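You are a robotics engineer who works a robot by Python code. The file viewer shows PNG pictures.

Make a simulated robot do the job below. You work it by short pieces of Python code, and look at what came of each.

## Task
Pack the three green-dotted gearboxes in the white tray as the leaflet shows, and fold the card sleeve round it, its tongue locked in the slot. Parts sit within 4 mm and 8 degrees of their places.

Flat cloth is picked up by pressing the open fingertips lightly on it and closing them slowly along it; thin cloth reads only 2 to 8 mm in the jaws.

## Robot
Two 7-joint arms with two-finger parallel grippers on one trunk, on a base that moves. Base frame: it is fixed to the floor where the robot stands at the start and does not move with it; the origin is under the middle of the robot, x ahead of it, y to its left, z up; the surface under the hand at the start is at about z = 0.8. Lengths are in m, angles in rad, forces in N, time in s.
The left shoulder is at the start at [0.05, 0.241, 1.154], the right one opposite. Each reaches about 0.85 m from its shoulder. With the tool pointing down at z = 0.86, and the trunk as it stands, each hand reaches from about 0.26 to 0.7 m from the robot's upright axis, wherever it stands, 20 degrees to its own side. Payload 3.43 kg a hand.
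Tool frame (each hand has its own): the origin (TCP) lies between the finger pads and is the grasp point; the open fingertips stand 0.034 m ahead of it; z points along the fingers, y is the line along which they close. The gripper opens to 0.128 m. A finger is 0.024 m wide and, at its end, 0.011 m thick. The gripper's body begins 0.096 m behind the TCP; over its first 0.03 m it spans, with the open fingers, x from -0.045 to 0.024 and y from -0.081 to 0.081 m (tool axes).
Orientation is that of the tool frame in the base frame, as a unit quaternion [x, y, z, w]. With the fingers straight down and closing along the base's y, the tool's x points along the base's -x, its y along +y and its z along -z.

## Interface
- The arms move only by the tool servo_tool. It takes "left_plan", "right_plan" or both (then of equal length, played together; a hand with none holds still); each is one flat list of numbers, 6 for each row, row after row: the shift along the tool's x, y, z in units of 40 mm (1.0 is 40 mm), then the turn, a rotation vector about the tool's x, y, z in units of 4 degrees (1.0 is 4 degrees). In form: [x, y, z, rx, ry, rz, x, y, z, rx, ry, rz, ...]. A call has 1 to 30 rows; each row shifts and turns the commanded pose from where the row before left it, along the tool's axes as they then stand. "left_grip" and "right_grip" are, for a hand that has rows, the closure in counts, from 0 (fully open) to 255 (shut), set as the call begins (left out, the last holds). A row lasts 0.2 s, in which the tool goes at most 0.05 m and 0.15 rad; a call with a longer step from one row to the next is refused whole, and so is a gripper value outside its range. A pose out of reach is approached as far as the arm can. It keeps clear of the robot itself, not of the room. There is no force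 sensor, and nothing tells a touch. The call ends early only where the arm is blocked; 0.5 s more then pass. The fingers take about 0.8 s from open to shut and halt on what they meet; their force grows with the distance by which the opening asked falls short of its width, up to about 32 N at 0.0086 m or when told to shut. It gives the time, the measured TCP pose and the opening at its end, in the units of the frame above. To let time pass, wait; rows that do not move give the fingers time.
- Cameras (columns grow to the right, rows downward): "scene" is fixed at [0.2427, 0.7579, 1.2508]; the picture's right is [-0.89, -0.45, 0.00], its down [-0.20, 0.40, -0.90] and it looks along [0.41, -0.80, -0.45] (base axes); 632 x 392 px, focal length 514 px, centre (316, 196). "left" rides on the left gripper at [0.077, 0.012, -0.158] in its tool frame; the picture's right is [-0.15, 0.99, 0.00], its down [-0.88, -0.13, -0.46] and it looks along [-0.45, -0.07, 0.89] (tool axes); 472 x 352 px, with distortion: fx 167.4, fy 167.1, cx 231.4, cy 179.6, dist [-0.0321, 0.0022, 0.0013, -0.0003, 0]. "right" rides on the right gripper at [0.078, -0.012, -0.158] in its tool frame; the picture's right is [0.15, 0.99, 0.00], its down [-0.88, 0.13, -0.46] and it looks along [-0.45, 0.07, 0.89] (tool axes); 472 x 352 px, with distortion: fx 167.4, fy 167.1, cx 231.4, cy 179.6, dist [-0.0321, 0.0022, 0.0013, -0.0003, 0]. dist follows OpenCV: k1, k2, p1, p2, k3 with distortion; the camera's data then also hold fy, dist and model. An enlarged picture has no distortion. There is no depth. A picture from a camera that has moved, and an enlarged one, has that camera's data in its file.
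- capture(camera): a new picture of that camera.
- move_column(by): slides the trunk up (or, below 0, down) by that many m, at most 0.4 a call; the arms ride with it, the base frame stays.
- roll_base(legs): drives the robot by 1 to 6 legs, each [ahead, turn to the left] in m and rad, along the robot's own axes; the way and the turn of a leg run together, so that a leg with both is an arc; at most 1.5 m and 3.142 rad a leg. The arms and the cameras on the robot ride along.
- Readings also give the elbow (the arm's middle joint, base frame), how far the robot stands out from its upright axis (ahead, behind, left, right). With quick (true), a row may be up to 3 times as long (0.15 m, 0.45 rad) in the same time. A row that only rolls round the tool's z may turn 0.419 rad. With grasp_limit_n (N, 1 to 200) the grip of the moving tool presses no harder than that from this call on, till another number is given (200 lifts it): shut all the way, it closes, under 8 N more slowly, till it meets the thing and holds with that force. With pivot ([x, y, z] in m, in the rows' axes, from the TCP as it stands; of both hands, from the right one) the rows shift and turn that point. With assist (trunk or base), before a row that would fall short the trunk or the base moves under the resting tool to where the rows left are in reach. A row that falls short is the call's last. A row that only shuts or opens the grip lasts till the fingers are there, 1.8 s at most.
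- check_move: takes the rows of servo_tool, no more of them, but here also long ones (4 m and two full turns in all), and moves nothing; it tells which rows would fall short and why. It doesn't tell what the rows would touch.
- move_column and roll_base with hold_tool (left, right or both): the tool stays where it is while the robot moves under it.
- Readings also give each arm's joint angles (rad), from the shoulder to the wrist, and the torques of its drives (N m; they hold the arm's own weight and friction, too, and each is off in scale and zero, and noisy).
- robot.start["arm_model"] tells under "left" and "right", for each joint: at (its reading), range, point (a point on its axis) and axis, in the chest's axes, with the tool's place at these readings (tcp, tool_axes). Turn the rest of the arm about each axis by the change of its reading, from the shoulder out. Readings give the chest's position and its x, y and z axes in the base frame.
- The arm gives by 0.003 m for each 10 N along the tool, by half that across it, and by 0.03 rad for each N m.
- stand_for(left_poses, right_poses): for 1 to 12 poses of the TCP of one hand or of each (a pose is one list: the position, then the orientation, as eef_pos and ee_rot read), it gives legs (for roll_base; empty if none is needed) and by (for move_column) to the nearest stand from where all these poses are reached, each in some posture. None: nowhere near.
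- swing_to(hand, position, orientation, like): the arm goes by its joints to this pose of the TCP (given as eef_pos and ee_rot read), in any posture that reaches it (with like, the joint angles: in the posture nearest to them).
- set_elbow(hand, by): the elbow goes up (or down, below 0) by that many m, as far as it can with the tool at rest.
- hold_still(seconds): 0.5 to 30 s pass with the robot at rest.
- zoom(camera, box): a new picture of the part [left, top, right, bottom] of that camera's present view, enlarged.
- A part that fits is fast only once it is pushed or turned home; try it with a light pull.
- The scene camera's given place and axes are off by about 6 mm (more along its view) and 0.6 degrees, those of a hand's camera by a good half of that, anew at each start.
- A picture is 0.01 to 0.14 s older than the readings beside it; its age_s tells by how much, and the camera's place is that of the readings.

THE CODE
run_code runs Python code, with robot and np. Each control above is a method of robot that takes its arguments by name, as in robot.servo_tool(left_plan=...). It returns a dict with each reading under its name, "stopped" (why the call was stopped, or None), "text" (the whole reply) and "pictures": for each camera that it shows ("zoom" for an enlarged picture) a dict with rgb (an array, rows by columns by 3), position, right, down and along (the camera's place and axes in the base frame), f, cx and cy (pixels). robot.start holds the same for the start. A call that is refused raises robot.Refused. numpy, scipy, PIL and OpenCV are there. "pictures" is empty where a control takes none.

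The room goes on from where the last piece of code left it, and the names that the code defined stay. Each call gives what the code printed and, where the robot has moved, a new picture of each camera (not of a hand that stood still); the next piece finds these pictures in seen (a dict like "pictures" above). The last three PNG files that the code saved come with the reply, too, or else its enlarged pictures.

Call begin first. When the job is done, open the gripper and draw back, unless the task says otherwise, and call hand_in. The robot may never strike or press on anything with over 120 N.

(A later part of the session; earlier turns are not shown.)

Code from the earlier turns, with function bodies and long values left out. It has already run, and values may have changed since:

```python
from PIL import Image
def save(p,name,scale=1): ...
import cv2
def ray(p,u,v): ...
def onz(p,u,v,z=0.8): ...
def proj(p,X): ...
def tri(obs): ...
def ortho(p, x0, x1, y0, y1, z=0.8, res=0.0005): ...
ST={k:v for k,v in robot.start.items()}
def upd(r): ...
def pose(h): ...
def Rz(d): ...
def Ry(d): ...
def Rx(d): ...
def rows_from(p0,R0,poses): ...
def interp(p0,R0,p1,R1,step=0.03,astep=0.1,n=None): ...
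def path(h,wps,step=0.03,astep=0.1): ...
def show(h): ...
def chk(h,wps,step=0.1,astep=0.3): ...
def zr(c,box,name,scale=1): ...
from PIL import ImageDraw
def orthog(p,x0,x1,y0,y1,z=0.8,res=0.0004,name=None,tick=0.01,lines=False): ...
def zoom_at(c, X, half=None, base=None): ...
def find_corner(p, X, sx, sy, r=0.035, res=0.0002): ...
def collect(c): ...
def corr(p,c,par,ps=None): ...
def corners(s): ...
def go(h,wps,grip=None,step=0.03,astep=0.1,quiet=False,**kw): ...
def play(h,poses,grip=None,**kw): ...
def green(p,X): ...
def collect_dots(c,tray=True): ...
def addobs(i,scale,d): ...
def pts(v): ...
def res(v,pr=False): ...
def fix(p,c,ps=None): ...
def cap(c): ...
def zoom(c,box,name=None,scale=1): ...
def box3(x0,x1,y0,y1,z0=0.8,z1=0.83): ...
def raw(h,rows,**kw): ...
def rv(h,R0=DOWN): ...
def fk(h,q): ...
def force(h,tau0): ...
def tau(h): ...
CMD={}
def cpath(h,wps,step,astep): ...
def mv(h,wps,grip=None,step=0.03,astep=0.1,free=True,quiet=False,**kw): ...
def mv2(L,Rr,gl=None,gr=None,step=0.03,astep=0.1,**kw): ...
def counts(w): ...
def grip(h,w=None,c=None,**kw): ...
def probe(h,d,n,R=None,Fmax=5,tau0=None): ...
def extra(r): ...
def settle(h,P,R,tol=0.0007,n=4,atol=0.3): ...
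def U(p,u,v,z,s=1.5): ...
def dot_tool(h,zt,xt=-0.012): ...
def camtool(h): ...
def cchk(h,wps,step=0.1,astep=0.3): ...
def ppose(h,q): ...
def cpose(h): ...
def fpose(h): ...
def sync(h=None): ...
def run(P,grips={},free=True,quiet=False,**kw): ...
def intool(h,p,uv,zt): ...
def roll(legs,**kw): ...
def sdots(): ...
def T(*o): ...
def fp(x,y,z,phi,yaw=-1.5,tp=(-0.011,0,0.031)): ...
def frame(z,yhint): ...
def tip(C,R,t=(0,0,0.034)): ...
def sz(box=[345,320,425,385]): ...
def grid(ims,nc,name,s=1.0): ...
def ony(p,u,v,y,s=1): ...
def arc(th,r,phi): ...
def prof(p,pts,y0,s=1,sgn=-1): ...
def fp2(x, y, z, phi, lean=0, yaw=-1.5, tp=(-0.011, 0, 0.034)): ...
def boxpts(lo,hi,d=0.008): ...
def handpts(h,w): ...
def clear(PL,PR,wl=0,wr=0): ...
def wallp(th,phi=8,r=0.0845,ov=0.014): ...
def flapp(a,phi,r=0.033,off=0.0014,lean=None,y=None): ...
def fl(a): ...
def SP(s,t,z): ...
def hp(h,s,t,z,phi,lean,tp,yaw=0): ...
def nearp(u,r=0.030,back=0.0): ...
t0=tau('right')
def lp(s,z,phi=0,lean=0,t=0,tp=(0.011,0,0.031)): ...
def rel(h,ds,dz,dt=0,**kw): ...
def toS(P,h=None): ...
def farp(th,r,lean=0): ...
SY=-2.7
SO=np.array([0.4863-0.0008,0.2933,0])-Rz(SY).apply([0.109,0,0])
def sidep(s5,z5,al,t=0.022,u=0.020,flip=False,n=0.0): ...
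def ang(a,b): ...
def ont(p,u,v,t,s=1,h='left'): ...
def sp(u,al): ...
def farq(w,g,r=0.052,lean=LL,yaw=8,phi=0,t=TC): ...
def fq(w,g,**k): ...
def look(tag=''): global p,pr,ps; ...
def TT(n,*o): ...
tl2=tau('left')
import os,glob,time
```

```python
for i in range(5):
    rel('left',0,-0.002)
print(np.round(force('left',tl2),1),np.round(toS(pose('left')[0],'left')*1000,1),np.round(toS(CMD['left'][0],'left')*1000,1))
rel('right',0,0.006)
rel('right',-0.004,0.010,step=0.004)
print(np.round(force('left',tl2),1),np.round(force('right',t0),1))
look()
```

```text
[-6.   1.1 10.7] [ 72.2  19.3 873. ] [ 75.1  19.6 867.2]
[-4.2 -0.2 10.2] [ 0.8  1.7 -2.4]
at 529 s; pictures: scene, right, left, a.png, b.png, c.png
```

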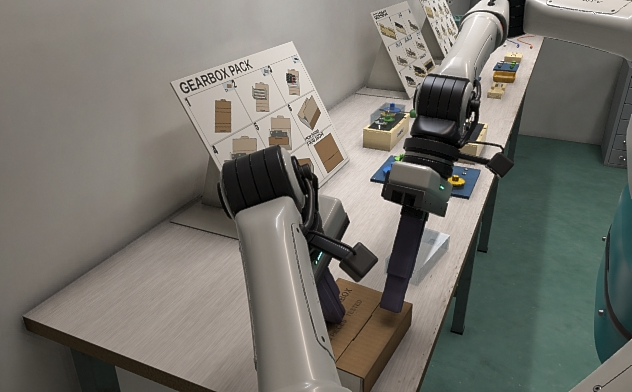

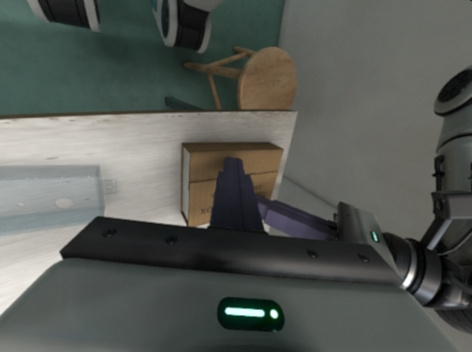

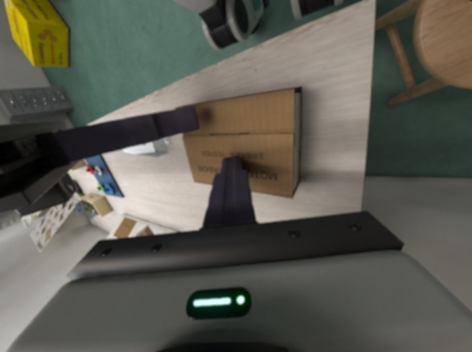

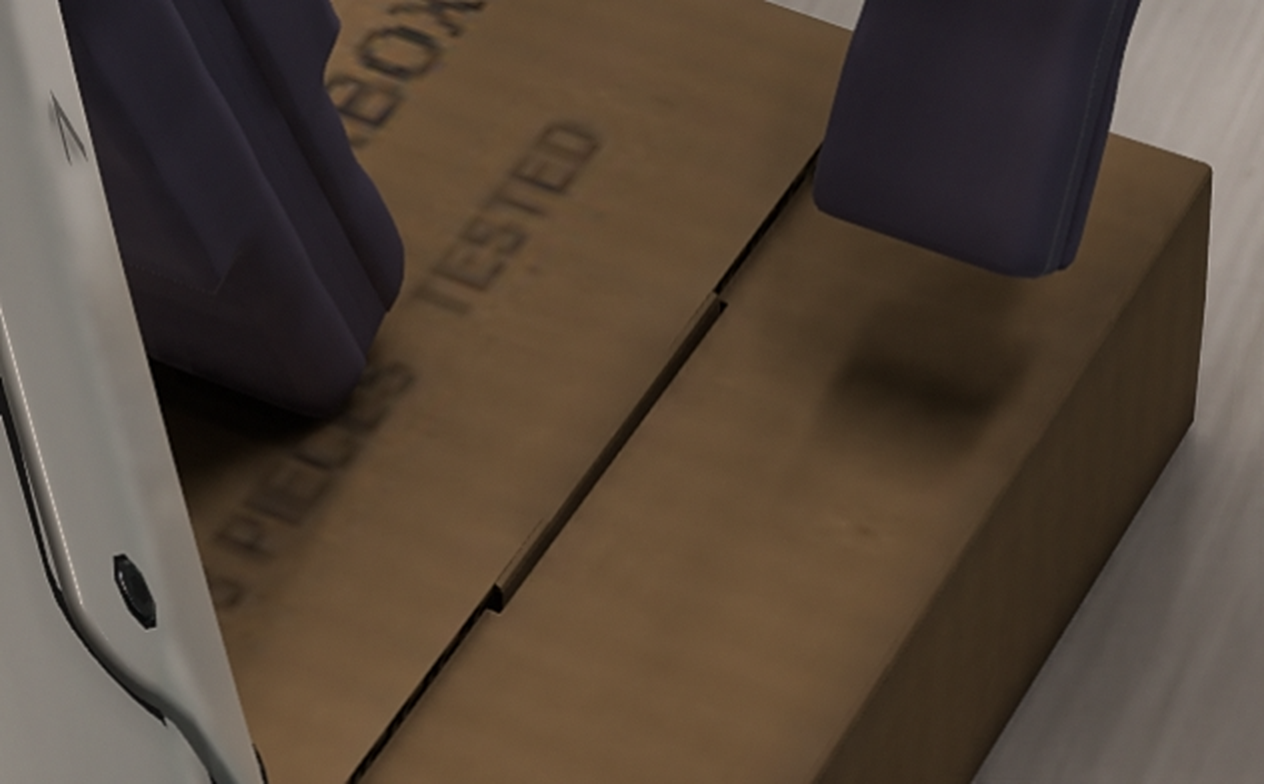

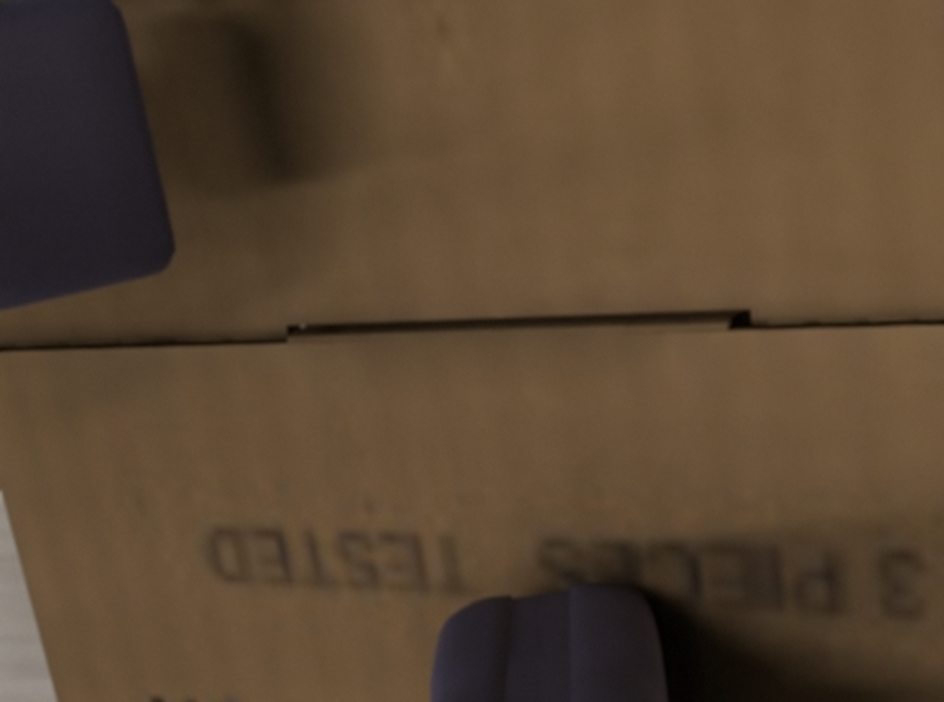

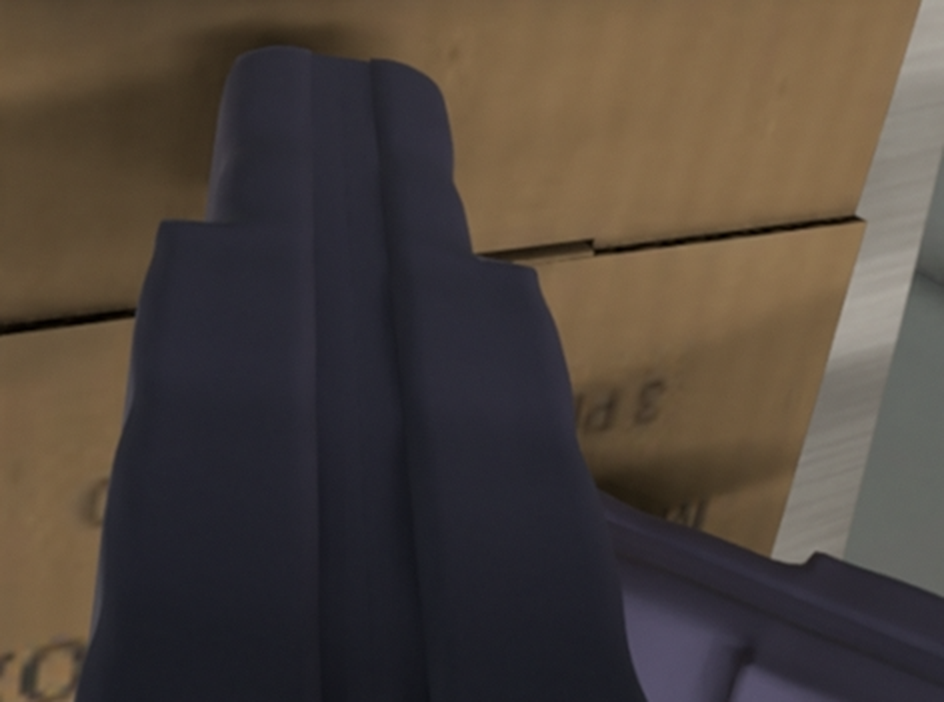

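```python
ims=[]
for i in range(6):
    rel('left',0,0.002)
    F=force('left',tl2)
    print(np.round(F,1),np.round(toS(pose('left')[0],'left')*1000,1),np.round(toS(CMD['left'][0],'left')*1000,1))
    if i>=2: ims.append(robot.zoom(camera='scene',box=[312,290,417,355])['pictures']['zoom']['rgb'])
look()
```

```text
[-1.2 -1.5  4.7] [ 73.6  21.4 872.4] [ 75.1  19.6 869.2]
[-0.6 -1.3  3.8] [ 74.2  19.  874.6] [ 75.1  19.6 871.2]
[ 1.2 -1.9  0.4] [ 74.4  19.  875. ] [ 75.1  19.6 873.2]
[ 2.3 -1.3 -0.9] [ 74.5  19.5 875.5] [ 75.1  19.6 875.2]
[ 1.5 -0.8 -1.2] [ 74.9  20.7 878. ] [ 75.1  19.6 877.2]
[ 1.3 -1.  -2. ] [ 75.4  19.1 879.7] [ 75.1  19.6 879.2]
at 533 s; pictures: scene, left, a.png, b.png, c.png
```

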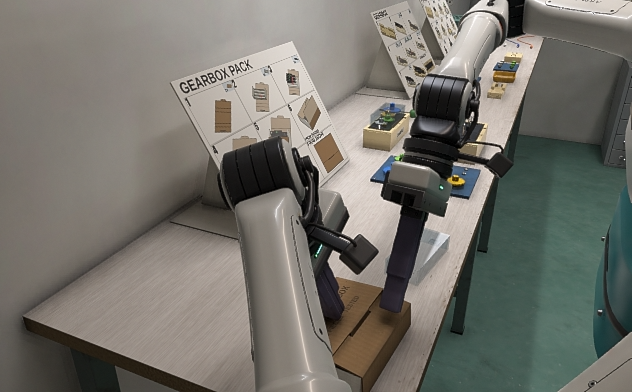

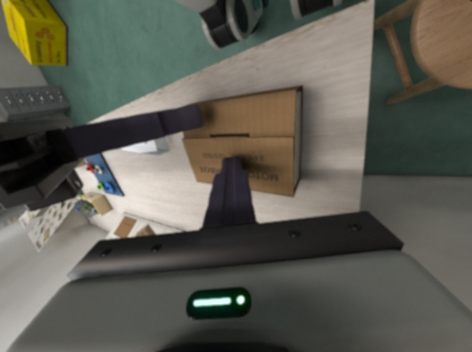

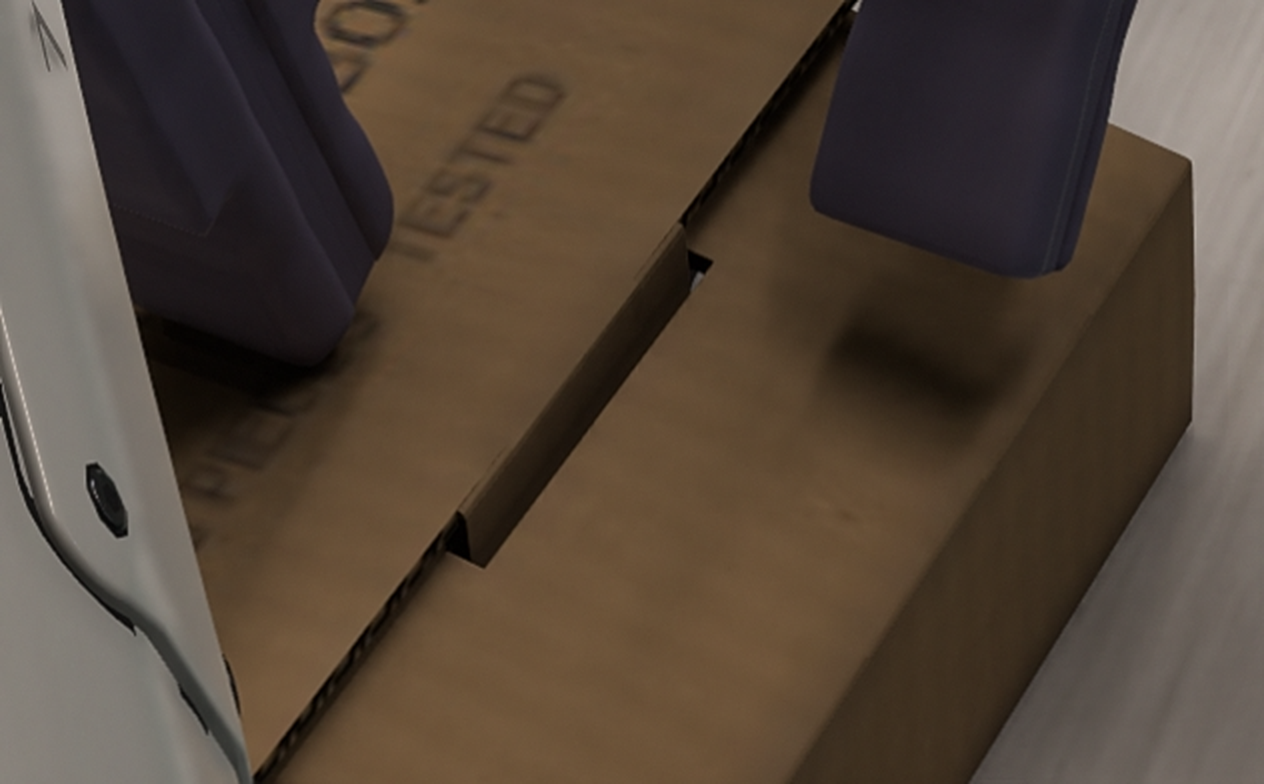

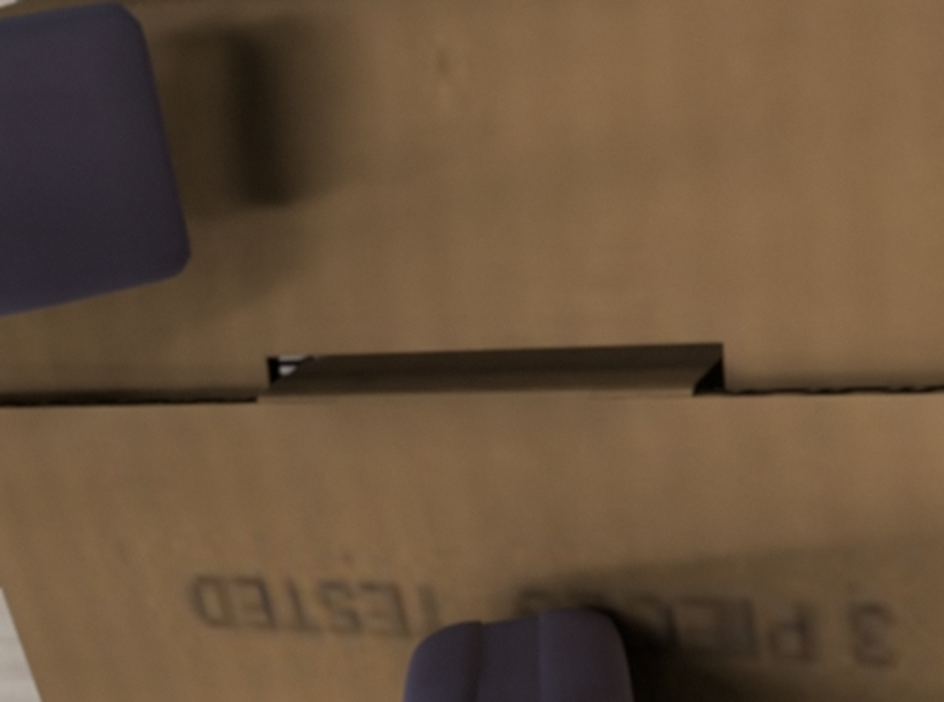

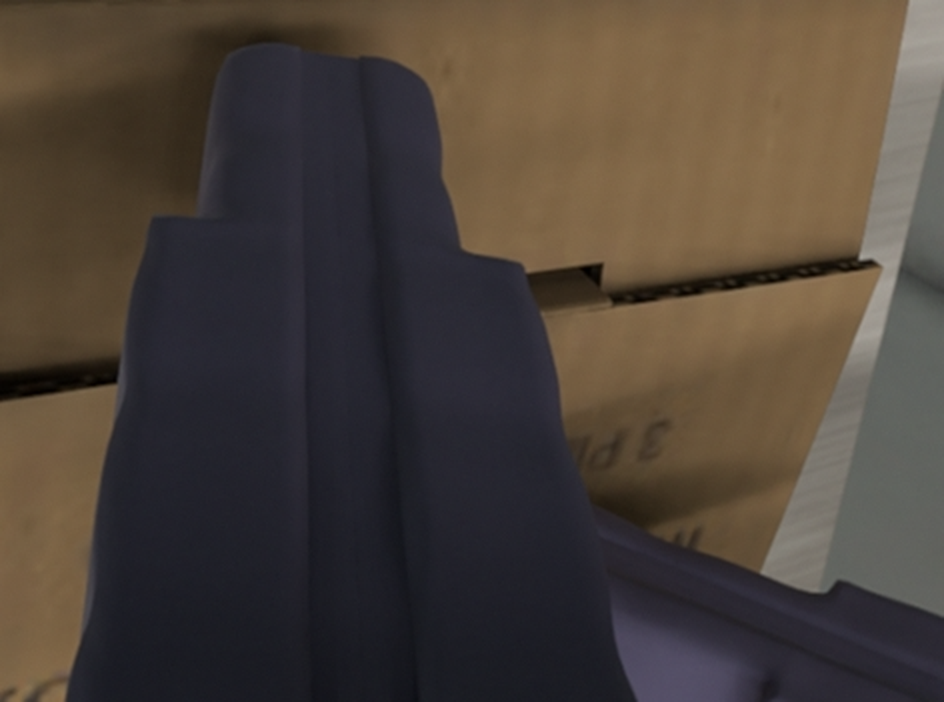

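```python
for i in range(2):
    rel('left',0,0.0015)
    F=force('left',tl2)
    print(np.round(F,1),np.round(toS(pose('left')[0],'left')*1000,1),np.round(toS(CMD['left'][0],'left')*1000,1))
    ims.append(robot.zoom(camera='scene',box=[312,290,417,355])['pictures']['zoom']['rgb'])
grid(ims,3,'d.png',0.9)
Bx=[SP(s,t,z) for s in(0.02,0.08) for t in(-0.04,0.04) for z in(0.835,0.86)]
pr=zoom_at('right',Bx);save(pr,'c.png',2)
ps=zoom('scene',[312,290,417,355],'a.png',2)
```

```text
[ 1.4 -1.4 -2.1] [ 74.9  19.3 880.5] [ 75.1  19.6 880.7]
[ 1.4 -1.4 -2. ] [ 75.5  20.  882.8] [ 75.1  19.6 882.2]
at 534 s; pictures: scene, left, d.png, c.png, a.png
```

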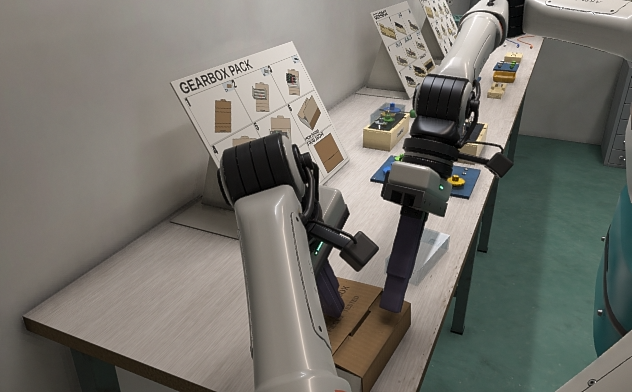

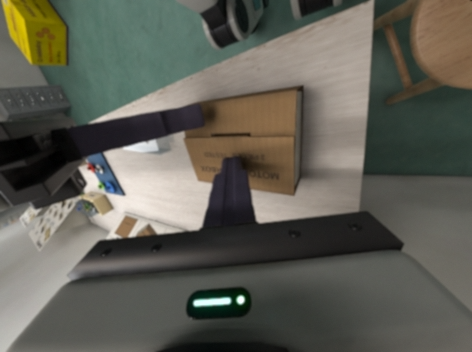

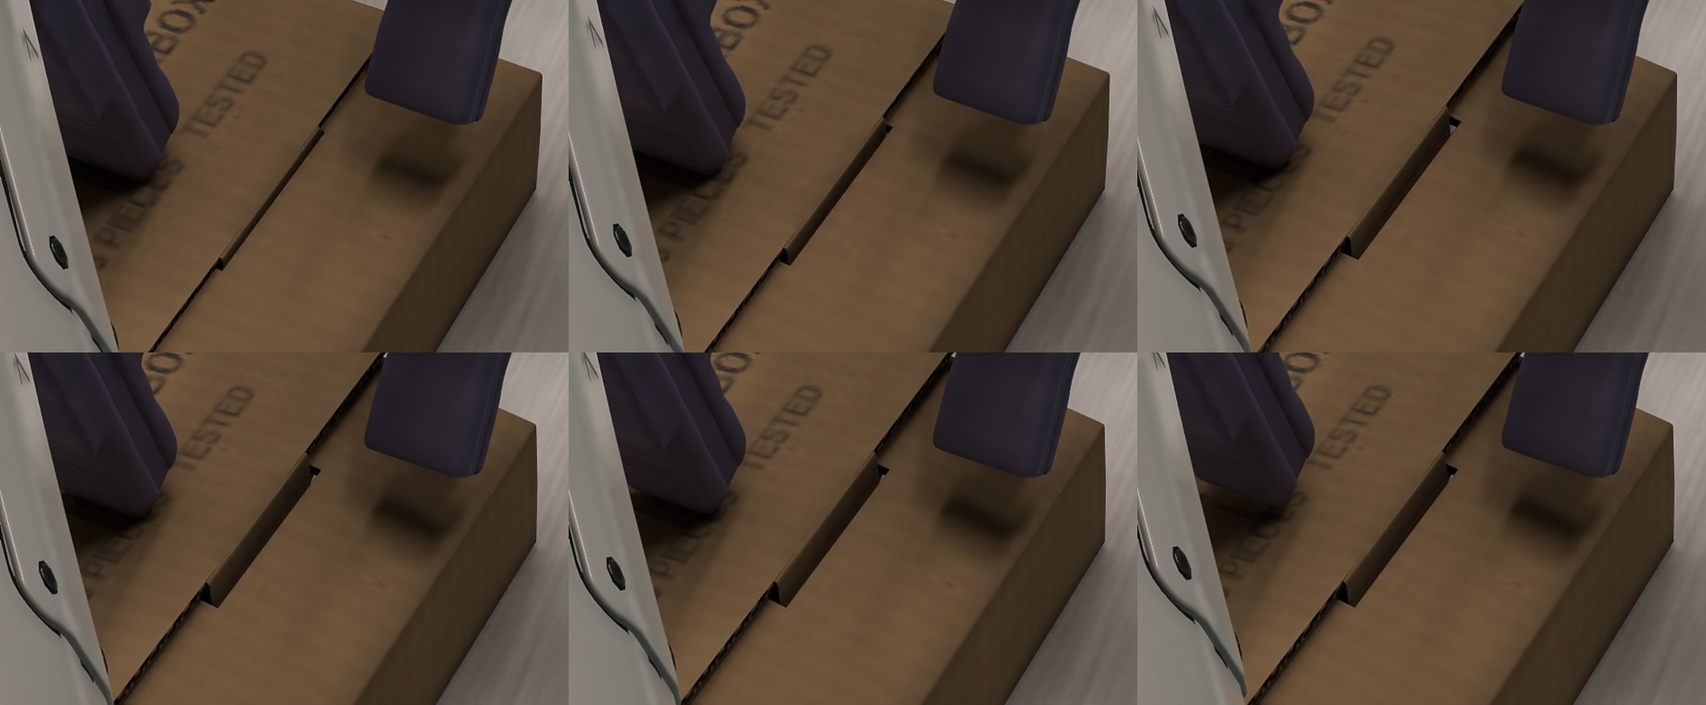

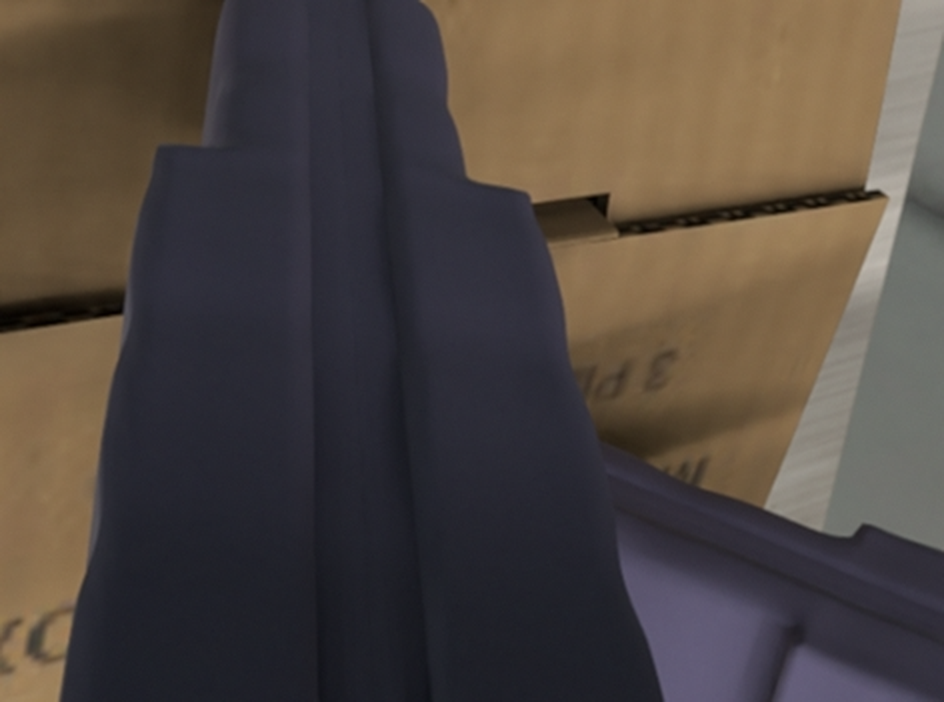

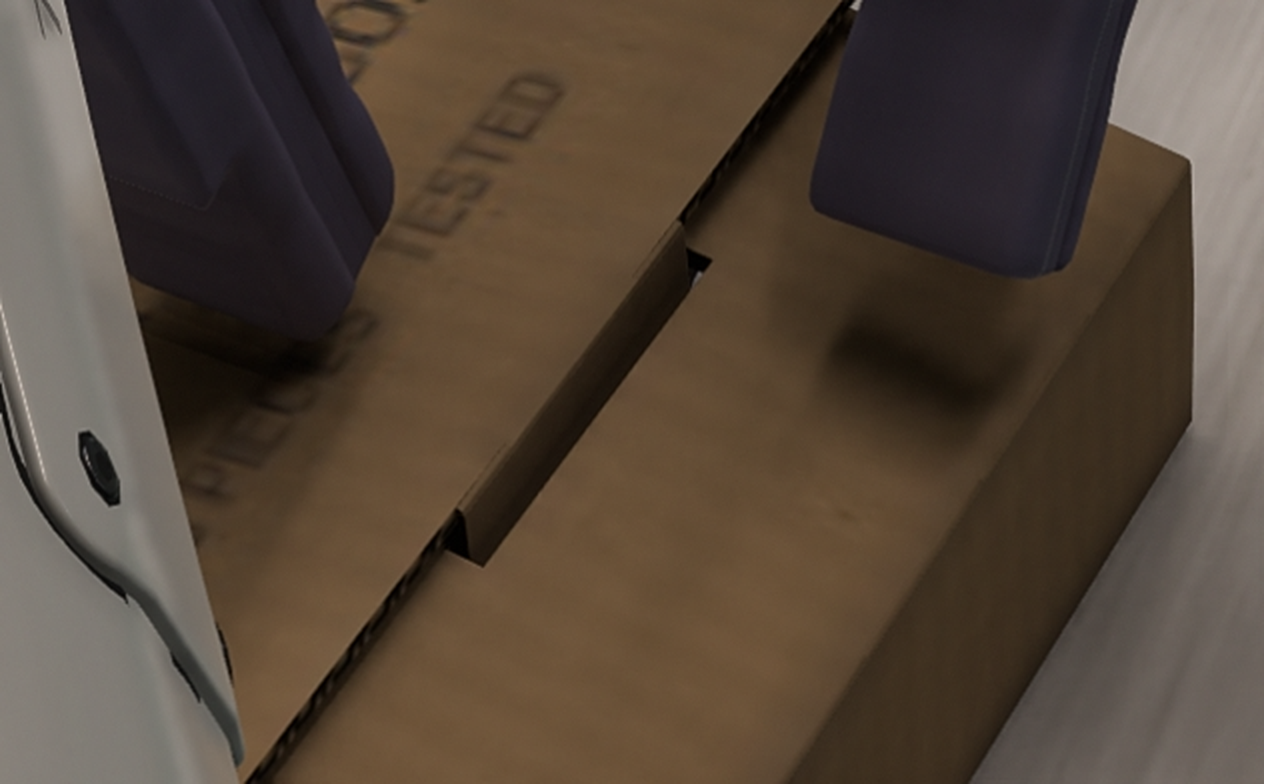

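```python
PL0=CMD['left'];PR0=CMD['right']
mv('right',[(CMD['right'][0]+[0,-0.03,0.04],None)],quiet=True)
mv('left',[(CMD['left'][0]+[0,0.0,0.03],None),(CMD['left'][0]+[0,0.12,0.03],None)],quiet=True)
print(pose('left'),ST['left_joint angles'])
```

```text
(array([0.4526, 0.4364, 0.9107]), Rotation.from_matrix(array([[-0.9988,  0.0408, -0.0255],
                            [ 0.0481,  0.8637, -0.5018],
                            [ 0.0016, -0.5024, -0.8646]]))) [0.667, 0.949, -0.499, 1.909, -1.525, 1.646, -2.461]
at 537 s; pictures: scene, right, left
```

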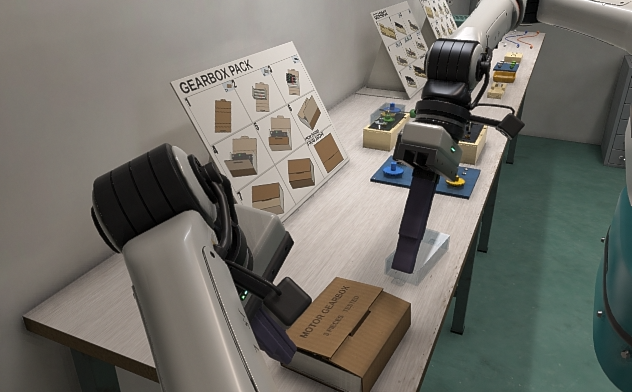

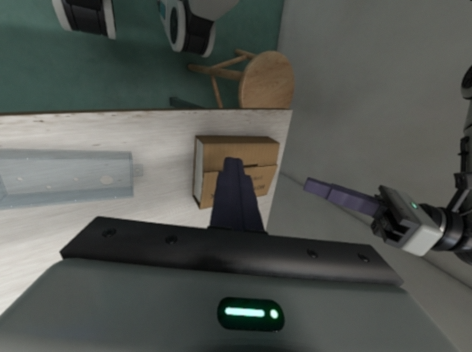

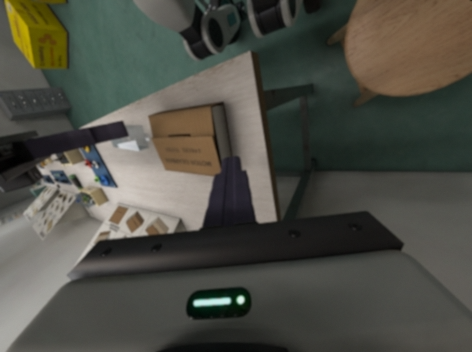

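```python
PV=hp('left',0.125,0.125,0.875,0,65,(0,0,0))
print(PV[0]);print(cchk('left',[PV]))
```

```text
[0.5082 0.4174 0.875 ]
every row is in reach
{'stopped': None, 'text': 'every row is in reach', 'every row is in reach': '', 'pictures': {}}
at 537 s; pictures: scene
```

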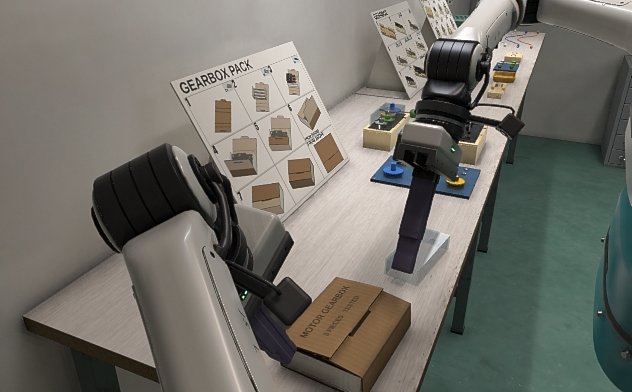

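```python
PV=hp('left',0.135,0.115,0.855,0,80,(0,0,0))
r=cchk('left',[(PV[0]+[0,0,0.04],PV[1]),PV])
if 'every row' in r['text']:
    mv('left',[(PV[0]+[0,0,0.04],PV[1]),PV],quiet=True)
    Bx=[SP(s,0.073,z) for s in(-0.01,0.125) for z in(0.795,0.86)]
    p=zoom_at('left',Bx);save(p,'b.png',2)
    ps=zoom('scene',[265,270,425,392],'a.png',2)
```

```text
left hand would fall short: row 4 (row 4: joint 6, 7 at its end (1 is at the shoulder); short by 0.03 m and 0.0 rad; another posture of the arm reaches the last pose; with assist the robot looks for a place from which the rows are in reach)
at 537 s; pictures: scene
```

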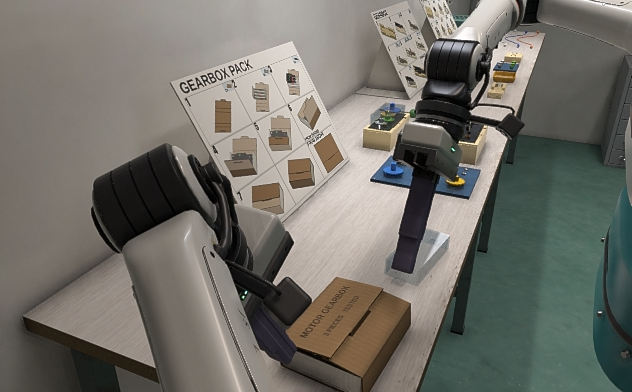

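```python
PV=hp('left',0.125,0.125,0.875,0,65,(0,0,0))
mv('left',[PV],quiet=True)
Bx=[SP(s,0.073,z) for s in(-0.01,0.125) for z in(0.795,0.86)]
p=zoom_at('left',Bx);save(p,'b.png',2)
ps=zoom('scene',[265,270,425,392],'a.png',2)
print(p['position'],ST['left_joint angles'])
```

```text
[0.4413 0.567  0.931 ] [0.501, 0.735, -0.37, 1.37, -1.199, 1.529, -3.009]
at 538 s; pictures: scene, left, b.png, a.png
```

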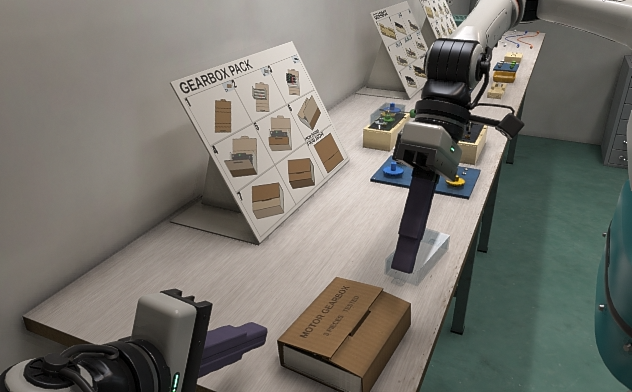

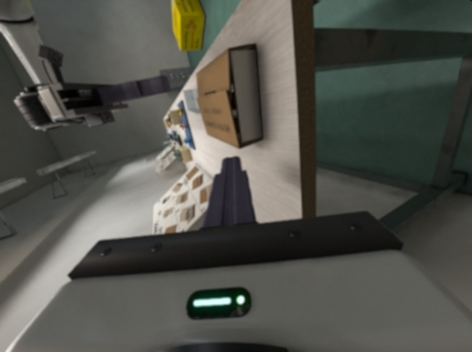

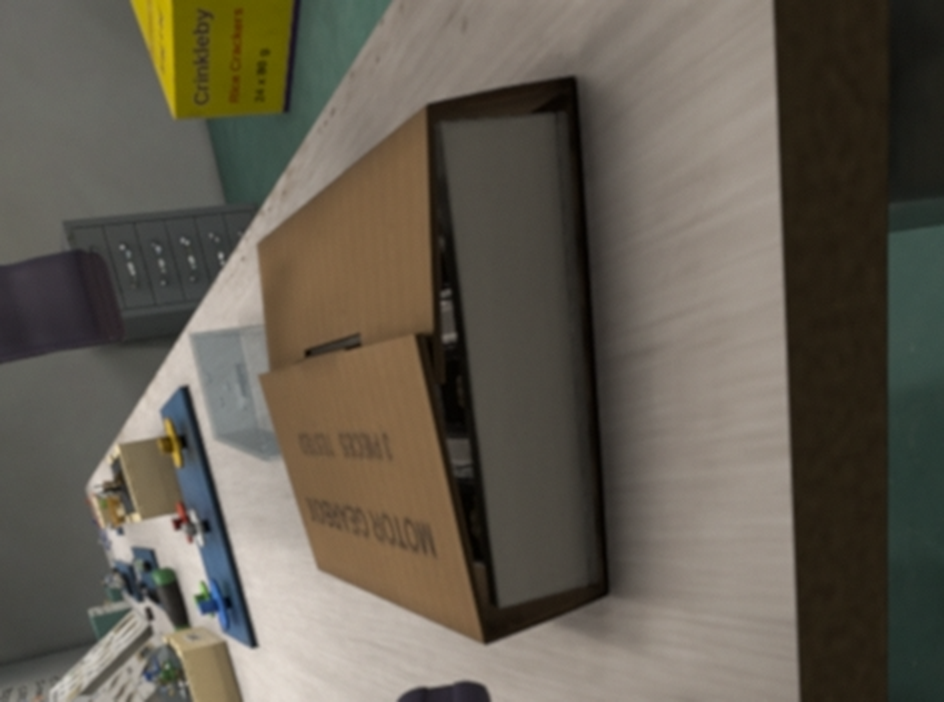

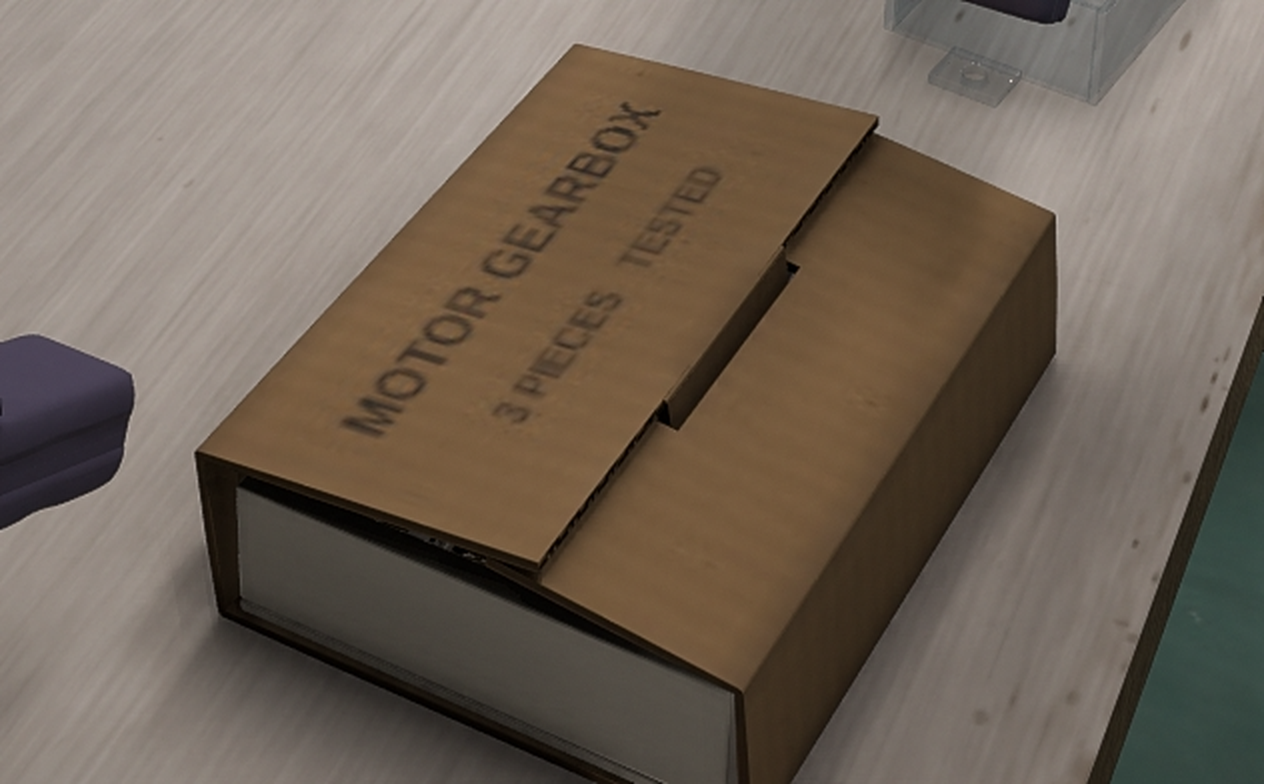

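```python
TT('farTop',(ps,196,453,2),(p,484,643,2))
TT('farBot',(ps,221,616,2),(p,609,595,2))
TT('nearTop',(ps,744,692,2),(p,426,105,2))
TT('flapEdge',(ps,538,563,2),(p,415,334,2))
TT('trayTopFar',(ps,237,486,2),(p,498,607,2))
TT('trayTopNear',(ps,734,692,2),(p,441,122,2))
```

```text
farTop [114.3  74.1 840.1] [1.2 1.2]
farBot [111.5  71.9 800.1] [1.5 1.5]
nearTop [  3.1  71.8 835.4] [1.2 1.2]
flapEdge [ 43.3  72.1 845.5] [1.1 1.1]
trayTopFar [106.9  71.7 833.7] [1.2 1.2]
trayTopNear [  5.8  69.6 831.7] [0.9 0.9]
at 538 s; pictures: none, as the robot has not moved
```

```python
def endview(p,t=0.072,s0=-0.012,s1=0.126,z0=0.795,z1=0.858,res=0.0001,gam=0.7):
    ss=np.arange(s1,s0,-res);zs=np.arange(z1,z0,-res)
    ZZ,SS=np.meshgrid(zs,ss,indexing='ij')
    P=SO+Rz(SY).apply(np.stack([SS.ravel(),np.full(SS.size,t),ZZ.ravel()],1))
    uv=proj(p,P).astype(np.float32)
    im=cv2.remap(p['rgb'],uv[:,0].reshape(SS.shape),uv[:,1].reshape(SS.shape),cv2.INTER_CUBIC)
    im=(255*(im/255.)**gam).astype(np.uint8)
    im=Image.fromarray(im);d=ImageDraw.Draw(im)
    for s in np.arange(-0.01,s1,0.01):
        u=(s1-s)/res;d.line([(u,0),(u,10)],fill=(255,0,0));d.text((u-6,12),'%d'%round(s*1000),fill=(255,255,0))
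    for z in np.arange(0.8,z1,0.01):
        v=(z1-z)/res;d.line([(0,v),(10,v)],fill=(255,0,0));d.text((12,v-5),'%d'%round(z*1000),fill=(255,255,0))
    return np.array(im)
ps=zoom('scene',[270,330,375,392],'a.png',2)
grid([endview(p),endview(ps)],1,'b.png')
```

```text
at 538 s; pictures: a.png, b.png
```

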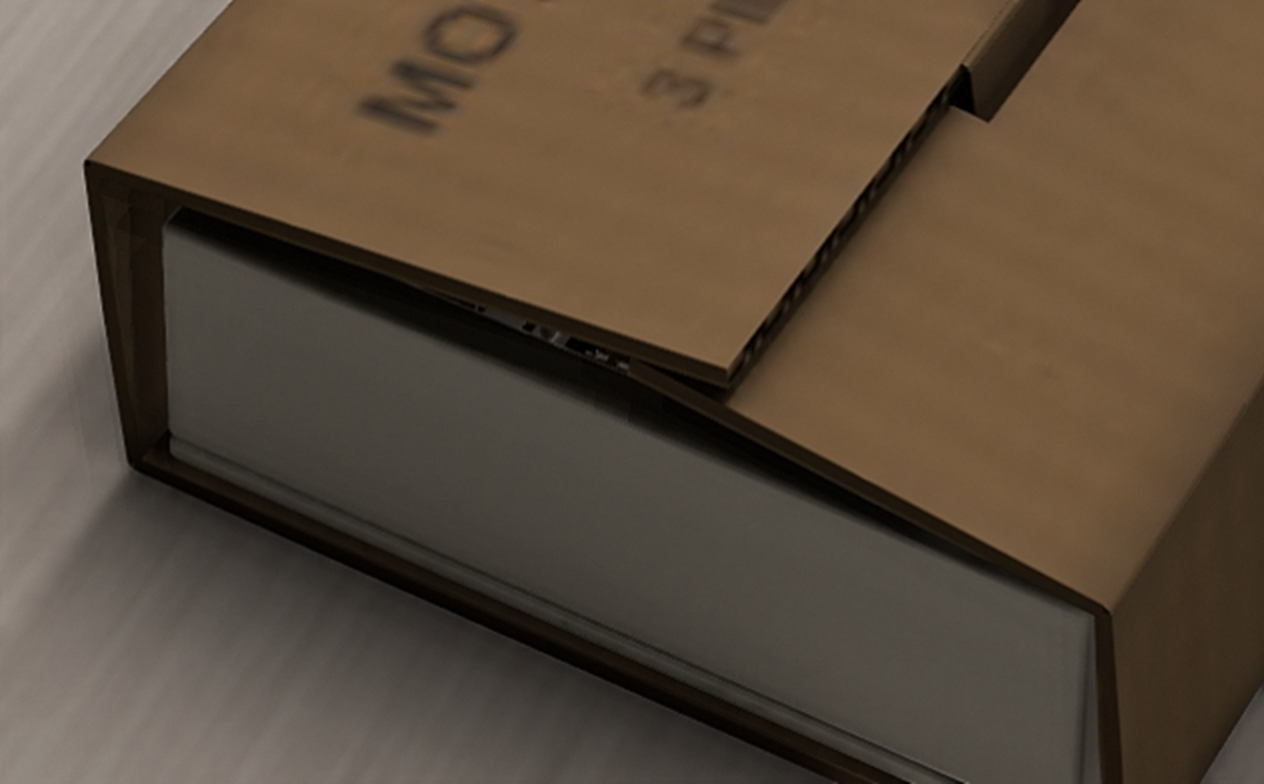

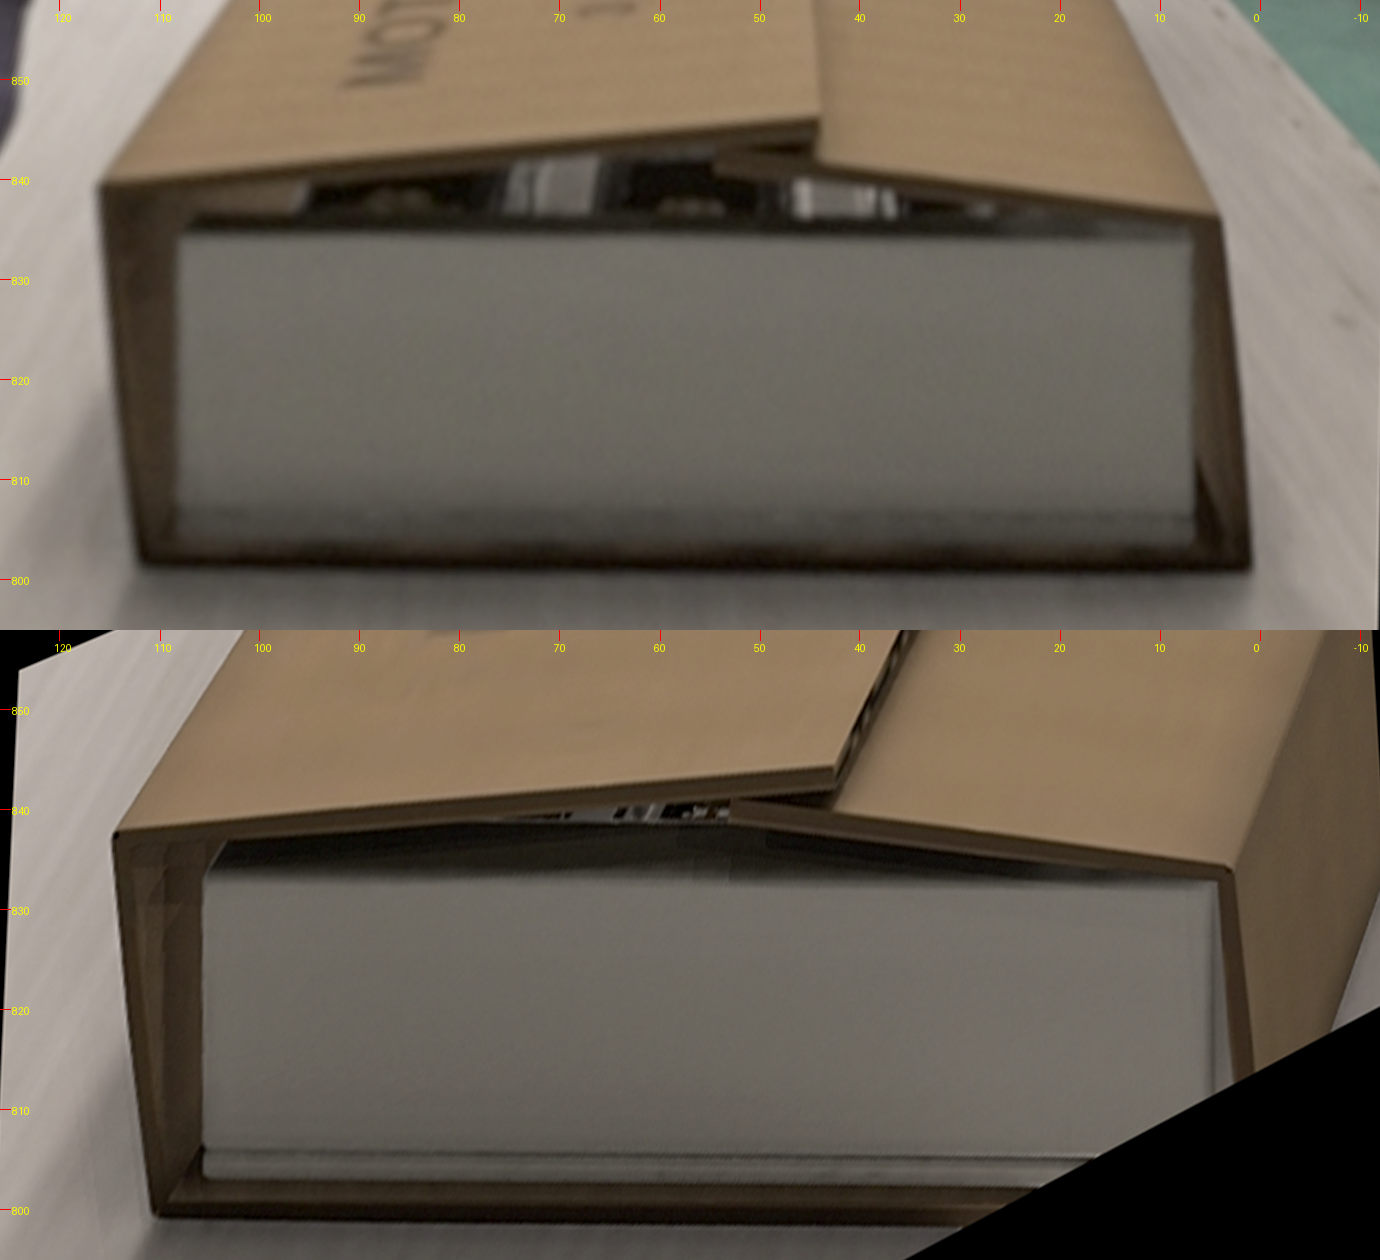

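```python
def rp(s,z,t=0.0,lean=-8,phi=0): return hp('right',s,t,z,phi,lean,(0,0,0.034))
wps=[rp(0.057,0.885),rp(0.057,0.853)]
r=cchk('right',wps);print(clear(CMD['left'],wps[1]))
mv('right',wps[:1],quiet=True);mv('right',wps[1:],quiet=True,step=0.01)
t0=tau('right')
def ev(tag=None):
    global p,ps
    Bx=[SP(s,0.073,z) for s in(-0.01,0.125) for z in(0.795,0.86)]
    p=zoom_at('left',Bx)
    ps=zoom('scene',[312,290,417,355],'a.png',2)
    return endview(p)
E=[ev()]
save(E[0],'b.png',1)
```

```text
every row is in reach
0.091
at 542 s; pictures: scene, right, a.png, b.png
```

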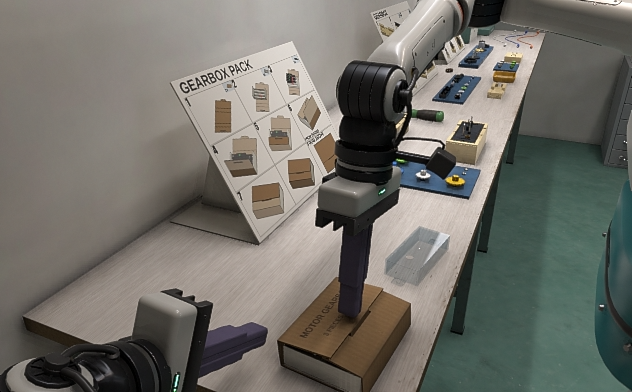

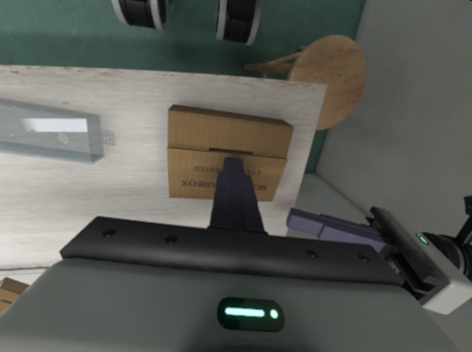

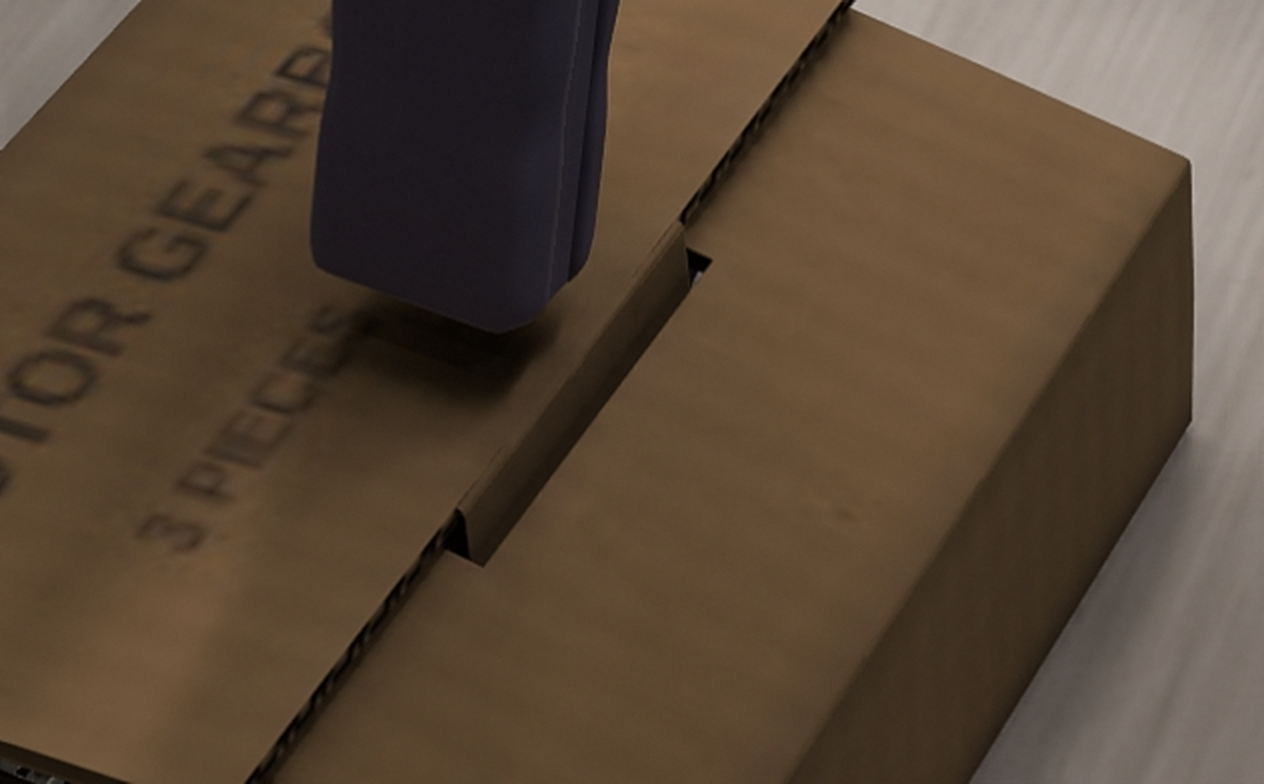

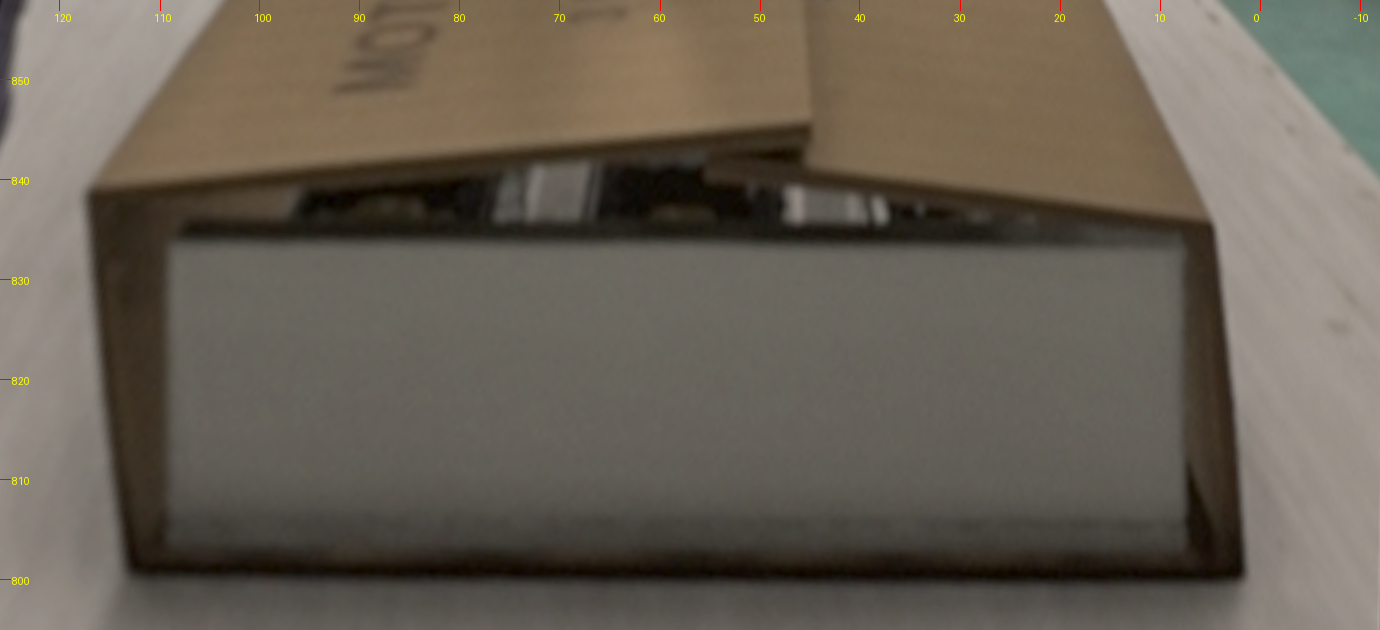

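```python
def st(h='right',tb=None):
    F=force(h,t0 if tb is None else tb);print(np.round(F,1),np.round(toS(pose(h)[0],h)*1000,1),np.round(toS(CMD[h][0],h)*1000,1));return F
rel('right',0,-0.006);st()
E=[]
for i in range(4):
    rel('right',-0.0008,-0.002);st()
E.append(ev())
for i in range(9):
    rel('right',0,-0.0015);F=st()
    if F[2]>19:break
E.append(ev())
grid(E,1,'b.png')
```

```text
[0.1 0.  0.1] [ 61.6  -6.  880.8] [ 56.8  -4.5 880.8]
[-0.2 -1.   1.2] [ 58.9  -4.3 879.5] [ 56.   -4.5 878.8]
[1.4 0.1 2. ] [ 56.6  -6.2 876.9] [ 55.2  -4.5 876.8]
[ 0.4 -0.8  2. ] [ 55.5  -3.3 874.2] [ 54.4  -4.5 874.8]
[ 0.6 -1.6  3.4] [ 54.4  -4.7 873.6] [ 53.6  -4.5 872.8]
[-1.2 -2.4  7.7] [ 54.3  -4.  873.9] [ 53.6  -4.5 871.3]
[-0.5 -3.4  7.8] [ 54.3  -3.9 873.8] [ 53.6  -4.5 869.8]
[-1.5 -3.  11.6] [ 54.3  -3.8 873.6] [ 53.6  -4.5 868.3]
[ 0.2 -2.5 13.7] [ 54.2  -3.8 873.4] [ 53.6  -4.5 866.8]
[-1.5 -2.8 12.9] [ 54.2  -3.8 873.4] [ 53.6  -4.5 865.3]
[-2.1 -4.4 18.3] [ 54.5  -4.4 872.4] [ 53.6  -4.5 863.8]
[-2.5 -5.  20.8] [ 54.6  -4.3 872.4] [ 53.6  -4.5 862.3]
at 549 s; pictures: scene, right, a.png, b.png
```

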